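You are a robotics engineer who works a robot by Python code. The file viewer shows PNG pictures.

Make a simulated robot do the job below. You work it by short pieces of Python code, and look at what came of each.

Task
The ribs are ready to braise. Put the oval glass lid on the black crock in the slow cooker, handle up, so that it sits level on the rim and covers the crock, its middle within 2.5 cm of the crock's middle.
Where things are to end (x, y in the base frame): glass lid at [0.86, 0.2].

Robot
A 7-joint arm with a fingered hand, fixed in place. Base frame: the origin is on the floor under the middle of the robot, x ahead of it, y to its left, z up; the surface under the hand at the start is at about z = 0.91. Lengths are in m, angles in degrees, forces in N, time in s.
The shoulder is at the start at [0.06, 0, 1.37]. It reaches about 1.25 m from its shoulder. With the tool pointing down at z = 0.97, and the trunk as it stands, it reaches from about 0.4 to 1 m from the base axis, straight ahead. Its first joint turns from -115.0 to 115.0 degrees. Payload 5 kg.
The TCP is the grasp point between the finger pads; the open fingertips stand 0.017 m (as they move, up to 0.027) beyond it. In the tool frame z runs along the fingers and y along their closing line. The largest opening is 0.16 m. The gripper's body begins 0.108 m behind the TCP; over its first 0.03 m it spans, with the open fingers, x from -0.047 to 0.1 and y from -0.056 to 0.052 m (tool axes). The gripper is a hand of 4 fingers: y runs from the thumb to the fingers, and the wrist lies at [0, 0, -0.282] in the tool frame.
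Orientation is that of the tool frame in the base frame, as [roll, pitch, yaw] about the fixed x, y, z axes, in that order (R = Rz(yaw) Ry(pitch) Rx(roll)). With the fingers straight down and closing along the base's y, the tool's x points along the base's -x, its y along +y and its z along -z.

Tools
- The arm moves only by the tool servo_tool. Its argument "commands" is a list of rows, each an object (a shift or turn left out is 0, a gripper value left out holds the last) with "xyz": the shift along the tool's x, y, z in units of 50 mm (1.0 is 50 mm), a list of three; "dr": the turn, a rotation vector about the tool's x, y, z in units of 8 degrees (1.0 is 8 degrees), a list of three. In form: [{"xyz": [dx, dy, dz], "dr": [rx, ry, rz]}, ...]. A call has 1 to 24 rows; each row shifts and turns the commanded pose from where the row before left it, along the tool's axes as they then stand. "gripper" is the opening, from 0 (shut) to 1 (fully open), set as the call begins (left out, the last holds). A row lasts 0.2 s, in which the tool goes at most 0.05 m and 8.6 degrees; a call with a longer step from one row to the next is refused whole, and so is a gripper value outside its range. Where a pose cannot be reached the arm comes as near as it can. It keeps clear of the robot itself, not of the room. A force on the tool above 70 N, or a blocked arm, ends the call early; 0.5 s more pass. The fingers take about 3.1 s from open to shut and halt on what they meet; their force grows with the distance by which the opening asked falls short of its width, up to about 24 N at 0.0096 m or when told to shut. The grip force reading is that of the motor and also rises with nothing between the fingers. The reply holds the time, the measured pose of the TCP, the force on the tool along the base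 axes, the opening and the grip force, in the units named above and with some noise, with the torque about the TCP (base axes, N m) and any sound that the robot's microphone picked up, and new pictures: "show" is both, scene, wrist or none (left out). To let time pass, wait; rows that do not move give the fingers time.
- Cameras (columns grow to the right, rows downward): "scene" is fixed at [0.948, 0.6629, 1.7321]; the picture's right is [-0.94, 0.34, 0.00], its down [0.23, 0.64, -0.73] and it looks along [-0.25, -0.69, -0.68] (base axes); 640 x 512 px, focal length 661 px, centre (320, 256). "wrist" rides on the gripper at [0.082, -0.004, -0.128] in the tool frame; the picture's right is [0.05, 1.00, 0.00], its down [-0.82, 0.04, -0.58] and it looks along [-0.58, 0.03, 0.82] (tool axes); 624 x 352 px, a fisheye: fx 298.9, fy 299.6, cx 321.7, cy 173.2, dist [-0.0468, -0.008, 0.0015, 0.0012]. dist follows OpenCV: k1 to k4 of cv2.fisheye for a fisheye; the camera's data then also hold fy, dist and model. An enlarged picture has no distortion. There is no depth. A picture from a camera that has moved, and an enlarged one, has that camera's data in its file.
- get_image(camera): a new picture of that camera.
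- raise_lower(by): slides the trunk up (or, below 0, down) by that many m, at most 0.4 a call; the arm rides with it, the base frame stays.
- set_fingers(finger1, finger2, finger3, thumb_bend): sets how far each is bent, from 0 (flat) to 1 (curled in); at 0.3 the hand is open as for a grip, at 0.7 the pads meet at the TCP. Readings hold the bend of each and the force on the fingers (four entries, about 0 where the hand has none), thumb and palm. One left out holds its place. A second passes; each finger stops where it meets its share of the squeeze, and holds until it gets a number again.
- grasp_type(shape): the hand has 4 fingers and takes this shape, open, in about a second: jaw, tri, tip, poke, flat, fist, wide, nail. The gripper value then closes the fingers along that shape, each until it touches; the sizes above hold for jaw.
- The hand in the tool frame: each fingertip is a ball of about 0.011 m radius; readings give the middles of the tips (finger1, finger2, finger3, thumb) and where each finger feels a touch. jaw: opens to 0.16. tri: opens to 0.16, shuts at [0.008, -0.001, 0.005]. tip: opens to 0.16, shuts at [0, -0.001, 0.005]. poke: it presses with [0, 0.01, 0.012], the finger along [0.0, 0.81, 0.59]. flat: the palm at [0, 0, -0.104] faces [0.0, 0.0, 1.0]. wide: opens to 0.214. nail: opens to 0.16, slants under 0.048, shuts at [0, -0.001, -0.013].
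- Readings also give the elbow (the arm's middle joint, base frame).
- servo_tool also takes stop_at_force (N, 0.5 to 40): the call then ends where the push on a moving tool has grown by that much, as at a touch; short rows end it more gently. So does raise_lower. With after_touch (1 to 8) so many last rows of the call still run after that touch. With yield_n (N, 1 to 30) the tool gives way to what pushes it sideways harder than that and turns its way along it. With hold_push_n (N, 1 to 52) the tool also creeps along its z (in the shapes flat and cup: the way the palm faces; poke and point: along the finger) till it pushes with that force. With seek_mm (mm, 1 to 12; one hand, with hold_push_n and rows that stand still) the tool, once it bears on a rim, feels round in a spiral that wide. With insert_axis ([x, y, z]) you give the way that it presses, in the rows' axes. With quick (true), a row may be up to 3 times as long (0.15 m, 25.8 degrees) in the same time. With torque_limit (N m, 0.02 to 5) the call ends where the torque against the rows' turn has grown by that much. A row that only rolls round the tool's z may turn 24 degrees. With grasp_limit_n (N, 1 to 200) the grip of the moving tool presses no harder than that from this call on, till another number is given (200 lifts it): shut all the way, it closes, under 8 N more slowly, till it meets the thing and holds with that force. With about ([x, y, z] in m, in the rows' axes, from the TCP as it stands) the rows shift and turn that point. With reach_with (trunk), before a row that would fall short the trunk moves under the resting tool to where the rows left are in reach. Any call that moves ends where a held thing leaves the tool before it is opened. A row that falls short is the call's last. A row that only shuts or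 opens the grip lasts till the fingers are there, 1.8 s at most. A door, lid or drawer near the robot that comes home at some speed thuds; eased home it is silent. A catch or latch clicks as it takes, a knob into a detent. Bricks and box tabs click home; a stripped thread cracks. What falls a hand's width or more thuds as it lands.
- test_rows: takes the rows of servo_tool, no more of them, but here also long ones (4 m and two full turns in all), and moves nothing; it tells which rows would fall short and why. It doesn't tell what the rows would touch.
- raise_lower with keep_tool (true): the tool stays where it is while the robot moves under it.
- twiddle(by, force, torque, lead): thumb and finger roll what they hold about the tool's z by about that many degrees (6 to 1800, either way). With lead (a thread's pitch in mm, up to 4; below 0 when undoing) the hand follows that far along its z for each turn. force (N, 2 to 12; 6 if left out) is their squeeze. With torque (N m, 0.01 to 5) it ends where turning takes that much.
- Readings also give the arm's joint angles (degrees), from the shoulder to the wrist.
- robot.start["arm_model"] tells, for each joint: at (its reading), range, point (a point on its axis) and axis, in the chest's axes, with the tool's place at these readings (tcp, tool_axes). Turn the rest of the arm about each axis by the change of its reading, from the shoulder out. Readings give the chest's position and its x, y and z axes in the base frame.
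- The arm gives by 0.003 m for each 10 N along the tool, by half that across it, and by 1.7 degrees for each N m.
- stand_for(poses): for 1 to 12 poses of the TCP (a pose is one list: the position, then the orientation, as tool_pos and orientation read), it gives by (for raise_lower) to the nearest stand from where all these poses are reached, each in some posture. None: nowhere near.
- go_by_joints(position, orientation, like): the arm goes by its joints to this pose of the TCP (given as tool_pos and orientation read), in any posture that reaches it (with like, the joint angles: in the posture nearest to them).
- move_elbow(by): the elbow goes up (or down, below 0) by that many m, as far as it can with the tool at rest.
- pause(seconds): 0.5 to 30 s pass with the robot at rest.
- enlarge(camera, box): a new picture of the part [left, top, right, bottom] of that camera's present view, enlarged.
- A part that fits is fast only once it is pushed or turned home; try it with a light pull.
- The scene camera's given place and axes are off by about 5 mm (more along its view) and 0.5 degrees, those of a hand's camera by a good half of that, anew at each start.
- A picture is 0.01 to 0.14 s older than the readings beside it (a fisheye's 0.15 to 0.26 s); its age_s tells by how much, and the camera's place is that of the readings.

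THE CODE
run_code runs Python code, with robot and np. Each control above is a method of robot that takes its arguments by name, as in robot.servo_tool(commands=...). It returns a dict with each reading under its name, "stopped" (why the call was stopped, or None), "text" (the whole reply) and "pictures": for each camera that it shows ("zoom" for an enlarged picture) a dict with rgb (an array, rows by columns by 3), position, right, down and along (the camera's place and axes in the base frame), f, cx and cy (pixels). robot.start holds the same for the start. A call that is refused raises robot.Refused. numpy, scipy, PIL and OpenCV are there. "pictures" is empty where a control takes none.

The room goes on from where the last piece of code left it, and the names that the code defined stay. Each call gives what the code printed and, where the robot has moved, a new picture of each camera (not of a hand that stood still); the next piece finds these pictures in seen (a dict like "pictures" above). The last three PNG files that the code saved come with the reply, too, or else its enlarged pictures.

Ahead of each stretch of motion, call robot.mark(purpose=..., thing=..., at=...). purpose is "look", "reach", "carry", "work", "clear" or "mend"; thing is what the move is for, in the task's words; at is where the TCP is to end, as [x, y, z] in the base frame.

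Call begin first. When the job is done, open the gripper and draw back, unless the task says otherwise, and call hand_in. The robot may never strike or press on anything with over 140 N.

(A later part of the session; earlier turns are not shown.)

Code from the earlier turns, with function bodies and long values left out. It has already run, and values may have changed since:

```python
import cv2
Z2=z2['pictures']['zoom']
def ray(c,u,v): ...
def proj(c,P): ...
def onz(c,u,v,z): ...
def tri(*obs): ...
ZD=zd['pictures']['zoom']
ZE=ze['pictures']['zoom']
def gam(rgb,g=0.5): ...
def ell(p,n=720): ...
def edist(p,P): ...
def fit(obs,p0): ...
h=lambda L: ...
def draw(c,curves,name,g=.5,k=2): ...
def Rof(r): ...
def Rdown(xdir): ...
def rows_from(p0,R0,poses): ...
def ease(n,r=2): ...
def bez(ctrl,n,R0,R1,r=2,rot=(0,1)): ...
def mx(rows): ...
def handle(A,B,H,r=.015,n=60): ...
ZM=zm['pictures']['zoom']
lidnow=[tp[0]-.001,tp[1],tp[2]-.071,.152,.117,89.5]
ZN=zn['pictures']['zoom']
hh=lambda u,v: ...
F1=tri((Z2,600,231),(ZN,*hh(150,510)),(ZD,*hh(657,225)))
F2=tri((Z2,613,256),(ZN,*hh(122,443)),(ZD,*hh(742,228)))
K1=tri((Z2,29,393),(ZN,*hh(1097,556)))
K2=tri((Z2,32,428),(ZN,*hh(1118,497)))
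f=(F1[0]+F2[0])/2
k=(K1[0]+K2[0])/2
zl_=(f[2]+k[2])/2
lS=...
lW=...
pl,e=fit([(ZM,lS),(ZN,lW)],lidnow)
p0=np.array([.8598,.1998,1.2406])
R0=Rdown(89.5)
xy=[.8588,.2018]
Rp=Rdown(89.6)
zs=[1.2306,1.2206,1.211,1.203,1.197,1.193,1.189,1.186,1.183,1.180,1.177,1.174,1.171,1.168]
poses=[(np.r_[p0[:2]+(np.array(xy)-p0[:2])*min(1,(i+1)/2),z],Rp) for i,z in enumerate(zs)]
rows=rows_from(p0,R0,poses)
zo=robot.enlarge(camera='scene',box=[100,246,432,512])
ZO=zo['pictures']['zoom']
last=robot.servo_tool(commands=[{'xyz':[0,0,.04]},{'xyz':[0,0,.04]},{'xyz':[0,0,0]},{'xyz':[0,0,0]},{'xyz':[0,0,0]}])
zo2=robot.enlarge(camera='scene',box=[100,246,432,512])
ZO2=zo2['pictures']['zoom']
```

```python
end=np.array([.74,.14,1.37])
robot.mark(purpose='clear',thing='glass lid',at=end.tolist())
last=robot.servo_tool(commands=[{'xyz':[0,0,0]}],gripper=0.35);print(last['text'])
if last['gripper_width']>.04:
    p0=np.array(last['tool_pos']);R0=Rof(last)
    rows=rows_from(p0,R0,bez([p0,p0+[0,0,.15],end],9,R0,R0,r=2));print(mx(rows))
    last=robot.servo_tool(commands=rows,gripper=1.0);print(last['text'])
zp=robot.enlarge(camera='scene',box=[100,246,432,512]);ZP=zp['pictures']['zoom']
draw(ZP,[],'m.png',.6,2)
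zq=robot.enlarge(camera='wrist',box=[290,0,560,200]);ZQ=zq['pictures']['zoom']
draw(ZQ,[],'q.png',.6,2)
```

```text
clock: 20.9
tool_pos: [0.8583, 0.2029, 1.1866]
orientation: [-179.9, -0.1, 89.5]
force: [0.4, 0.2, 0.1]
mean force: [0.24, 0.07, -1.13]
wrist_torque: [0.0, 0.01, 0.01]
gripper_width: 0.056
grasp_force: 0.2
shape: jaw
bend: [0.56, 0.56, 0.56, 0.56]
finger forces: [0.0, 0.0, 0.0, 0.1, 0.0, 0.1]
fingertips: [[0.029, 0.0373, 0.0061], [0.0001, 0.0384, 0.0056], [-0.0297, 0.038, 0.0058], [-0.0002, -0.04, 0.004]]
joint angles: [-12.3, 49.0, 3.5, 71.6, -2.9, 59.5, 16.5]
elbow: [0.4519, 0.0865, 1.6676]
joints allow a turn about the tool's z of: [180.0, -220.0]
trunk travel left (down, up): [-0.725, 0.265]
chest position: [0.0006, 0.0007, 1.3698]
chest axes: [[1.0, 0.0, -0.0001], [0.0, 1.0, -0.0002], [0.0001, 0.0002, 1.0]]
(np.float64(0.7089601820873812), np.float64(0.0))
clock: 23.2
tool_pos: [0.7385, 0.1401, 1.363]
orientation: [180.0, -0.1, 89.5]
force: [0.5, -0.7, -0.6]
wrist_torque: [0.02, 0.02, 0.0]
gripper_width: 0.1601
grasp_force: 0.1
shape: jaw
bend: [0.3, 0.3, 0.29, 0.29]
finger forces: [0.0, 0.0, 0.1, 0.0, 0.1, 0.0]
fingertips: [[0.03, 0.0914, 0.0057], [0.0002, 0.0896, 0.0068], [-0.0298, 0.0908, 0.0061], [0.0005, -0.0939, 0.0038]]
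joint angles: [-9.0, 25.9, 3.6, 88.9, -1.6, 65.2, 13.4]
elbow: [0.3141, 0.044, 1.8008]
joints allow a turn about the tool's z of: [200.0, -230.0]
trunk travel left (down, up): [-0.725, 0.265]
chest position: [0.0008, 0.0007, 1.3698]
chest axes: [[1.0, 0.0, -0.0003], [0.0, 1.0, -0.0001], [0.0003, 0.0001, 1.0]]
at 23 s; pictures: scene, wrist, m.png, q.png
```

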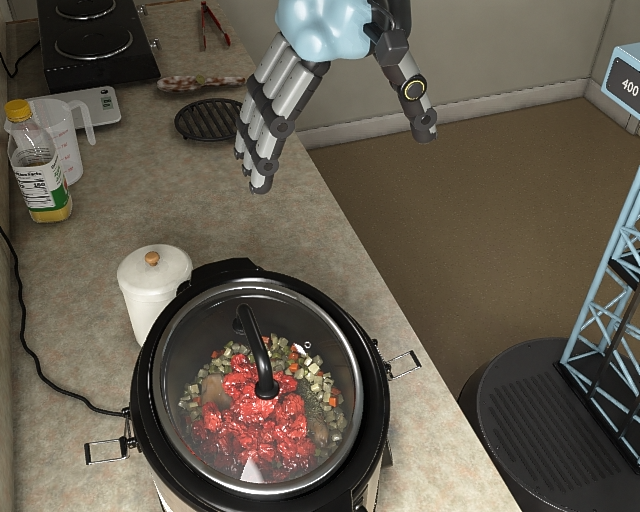

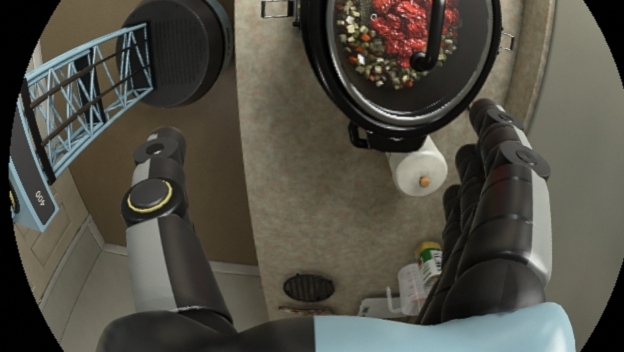

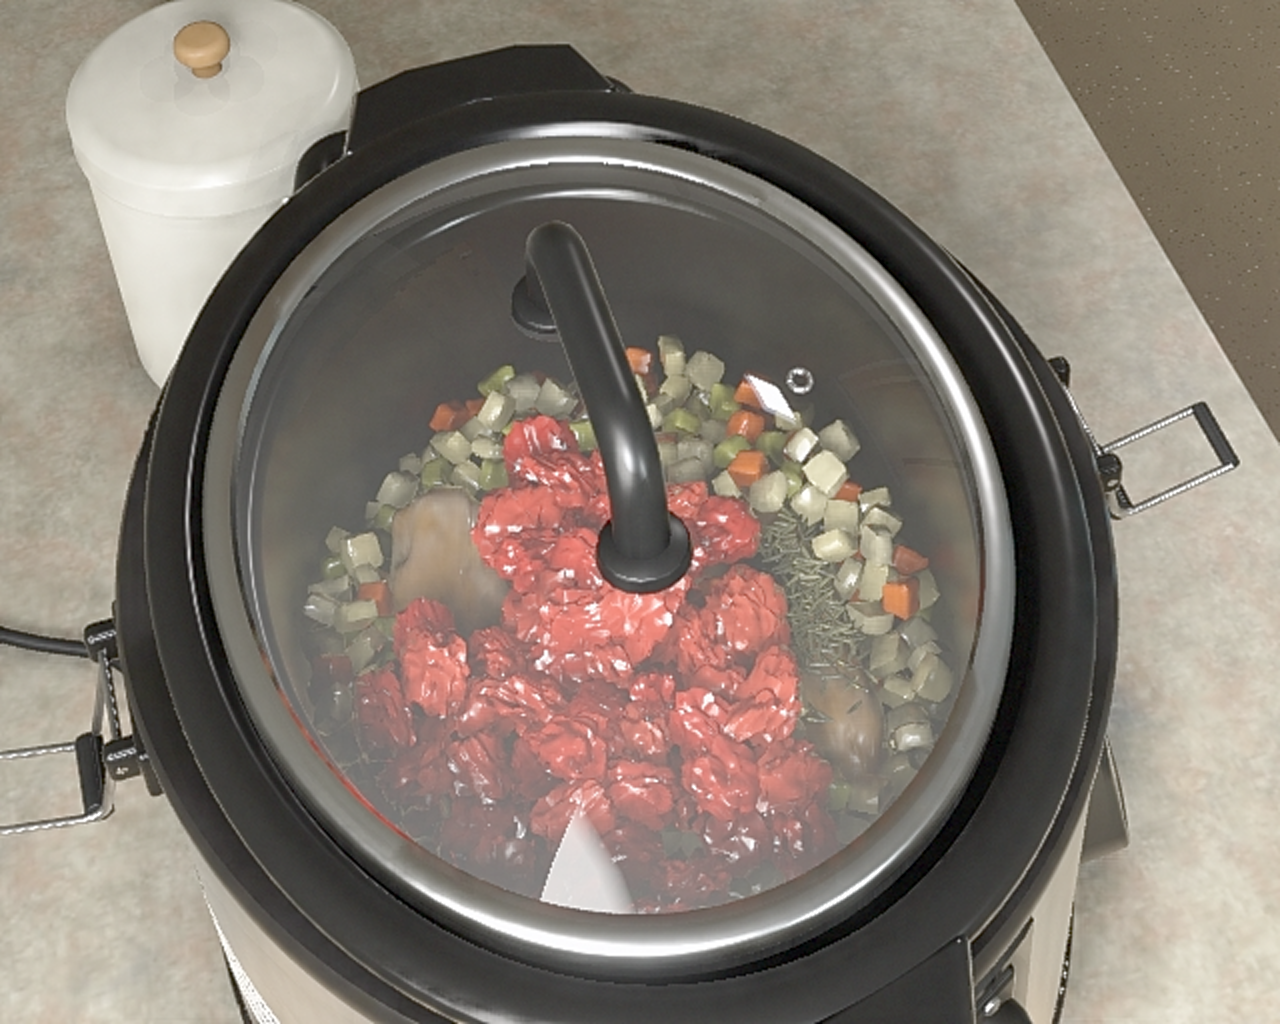

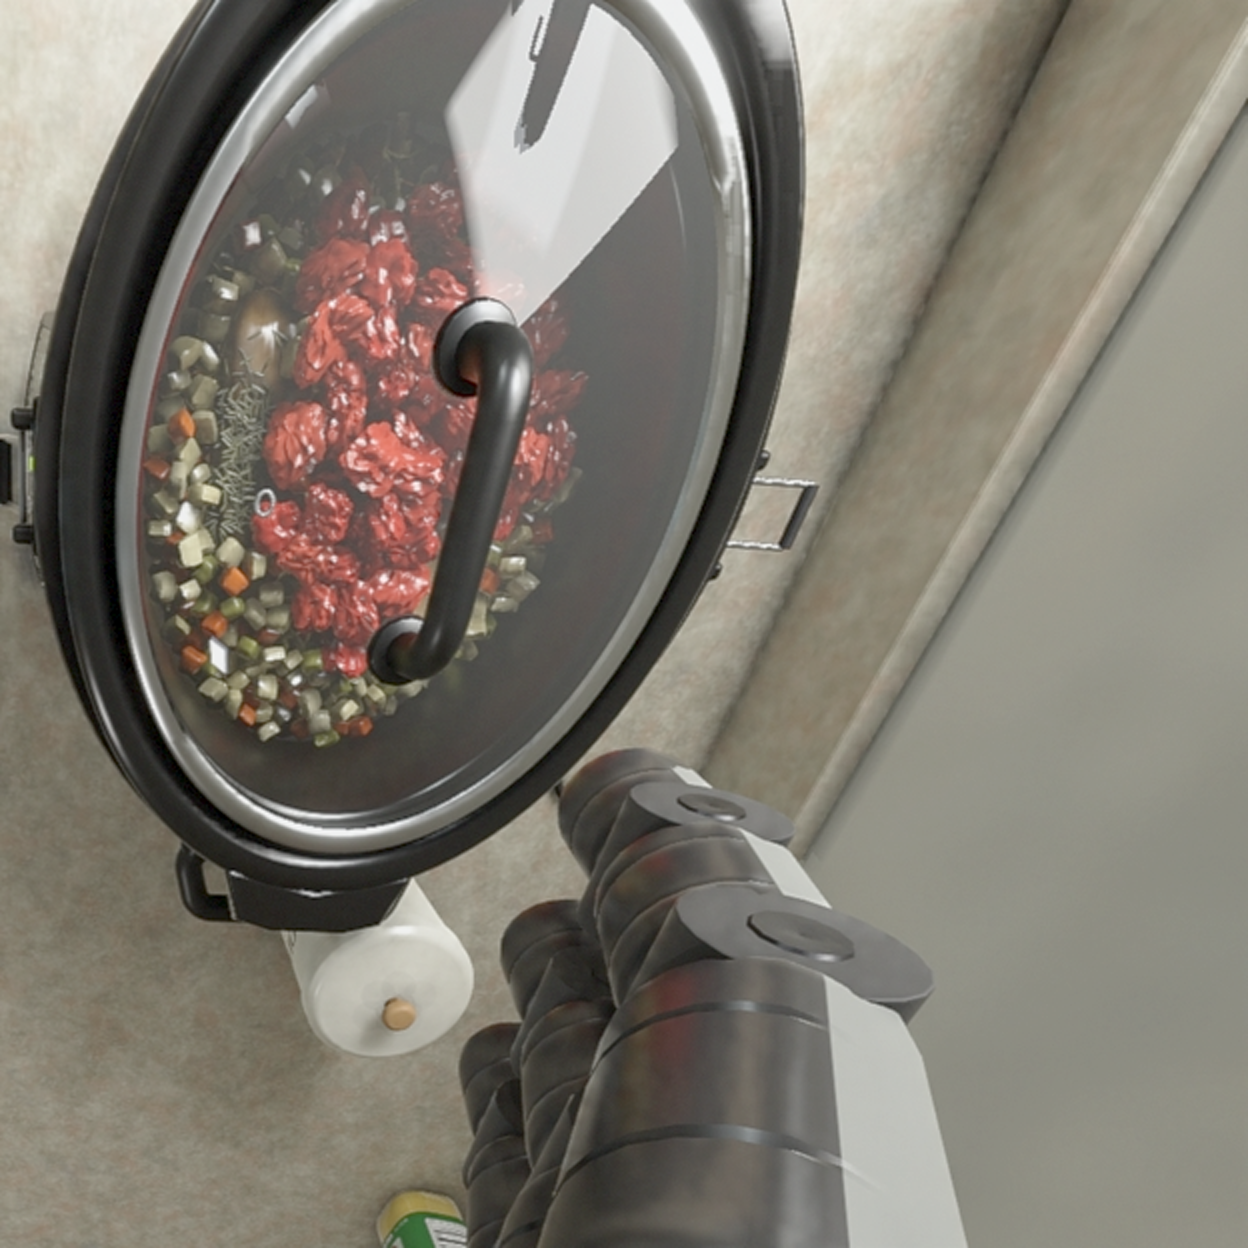

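```python
a=tri((ZP,*hh(551,302)),(ZQ,*hh(403,650)));b=tri((ZP,*hh(644,549)),(ZQ,*hh(476,346)));v=tri((ZP,*hh(799,381)),(ZQ,*hh(265,502)))
print(a,b,v);m=(a[0]+b[0])/2
print('centre',m,'off',np.linalg.norm(m[:2]-[.857,.2]),'heading',np.degrees(np.arctan2(*(b[0]-a[0])[1::-1])),'dz feet',b[0][2]-a[0][2],'vent below feet (was 0.0064)',m[2]-v[0][2])
```

```text
(array([0.8593, 0.1497, 1.1465]), [0.0011, 0.0011]) (array([0.8586, 0.2456, 1.1459]), [0.0003, 0.0003]) (array([0.797 , 0.1978, 1.1392]), [0.0002, 0.0002])
centre [0.859  0.1977 1.1462] off 0.0030459576368223372 heading 90.38201417488494 dz feet -0.0005199953758290299 vent below feet (was 0.0064) 0.007027658772926326
at 23 s; pictures: none, as the robot has not moved
```

Request:
hand_in()

```text
Handed in.
```

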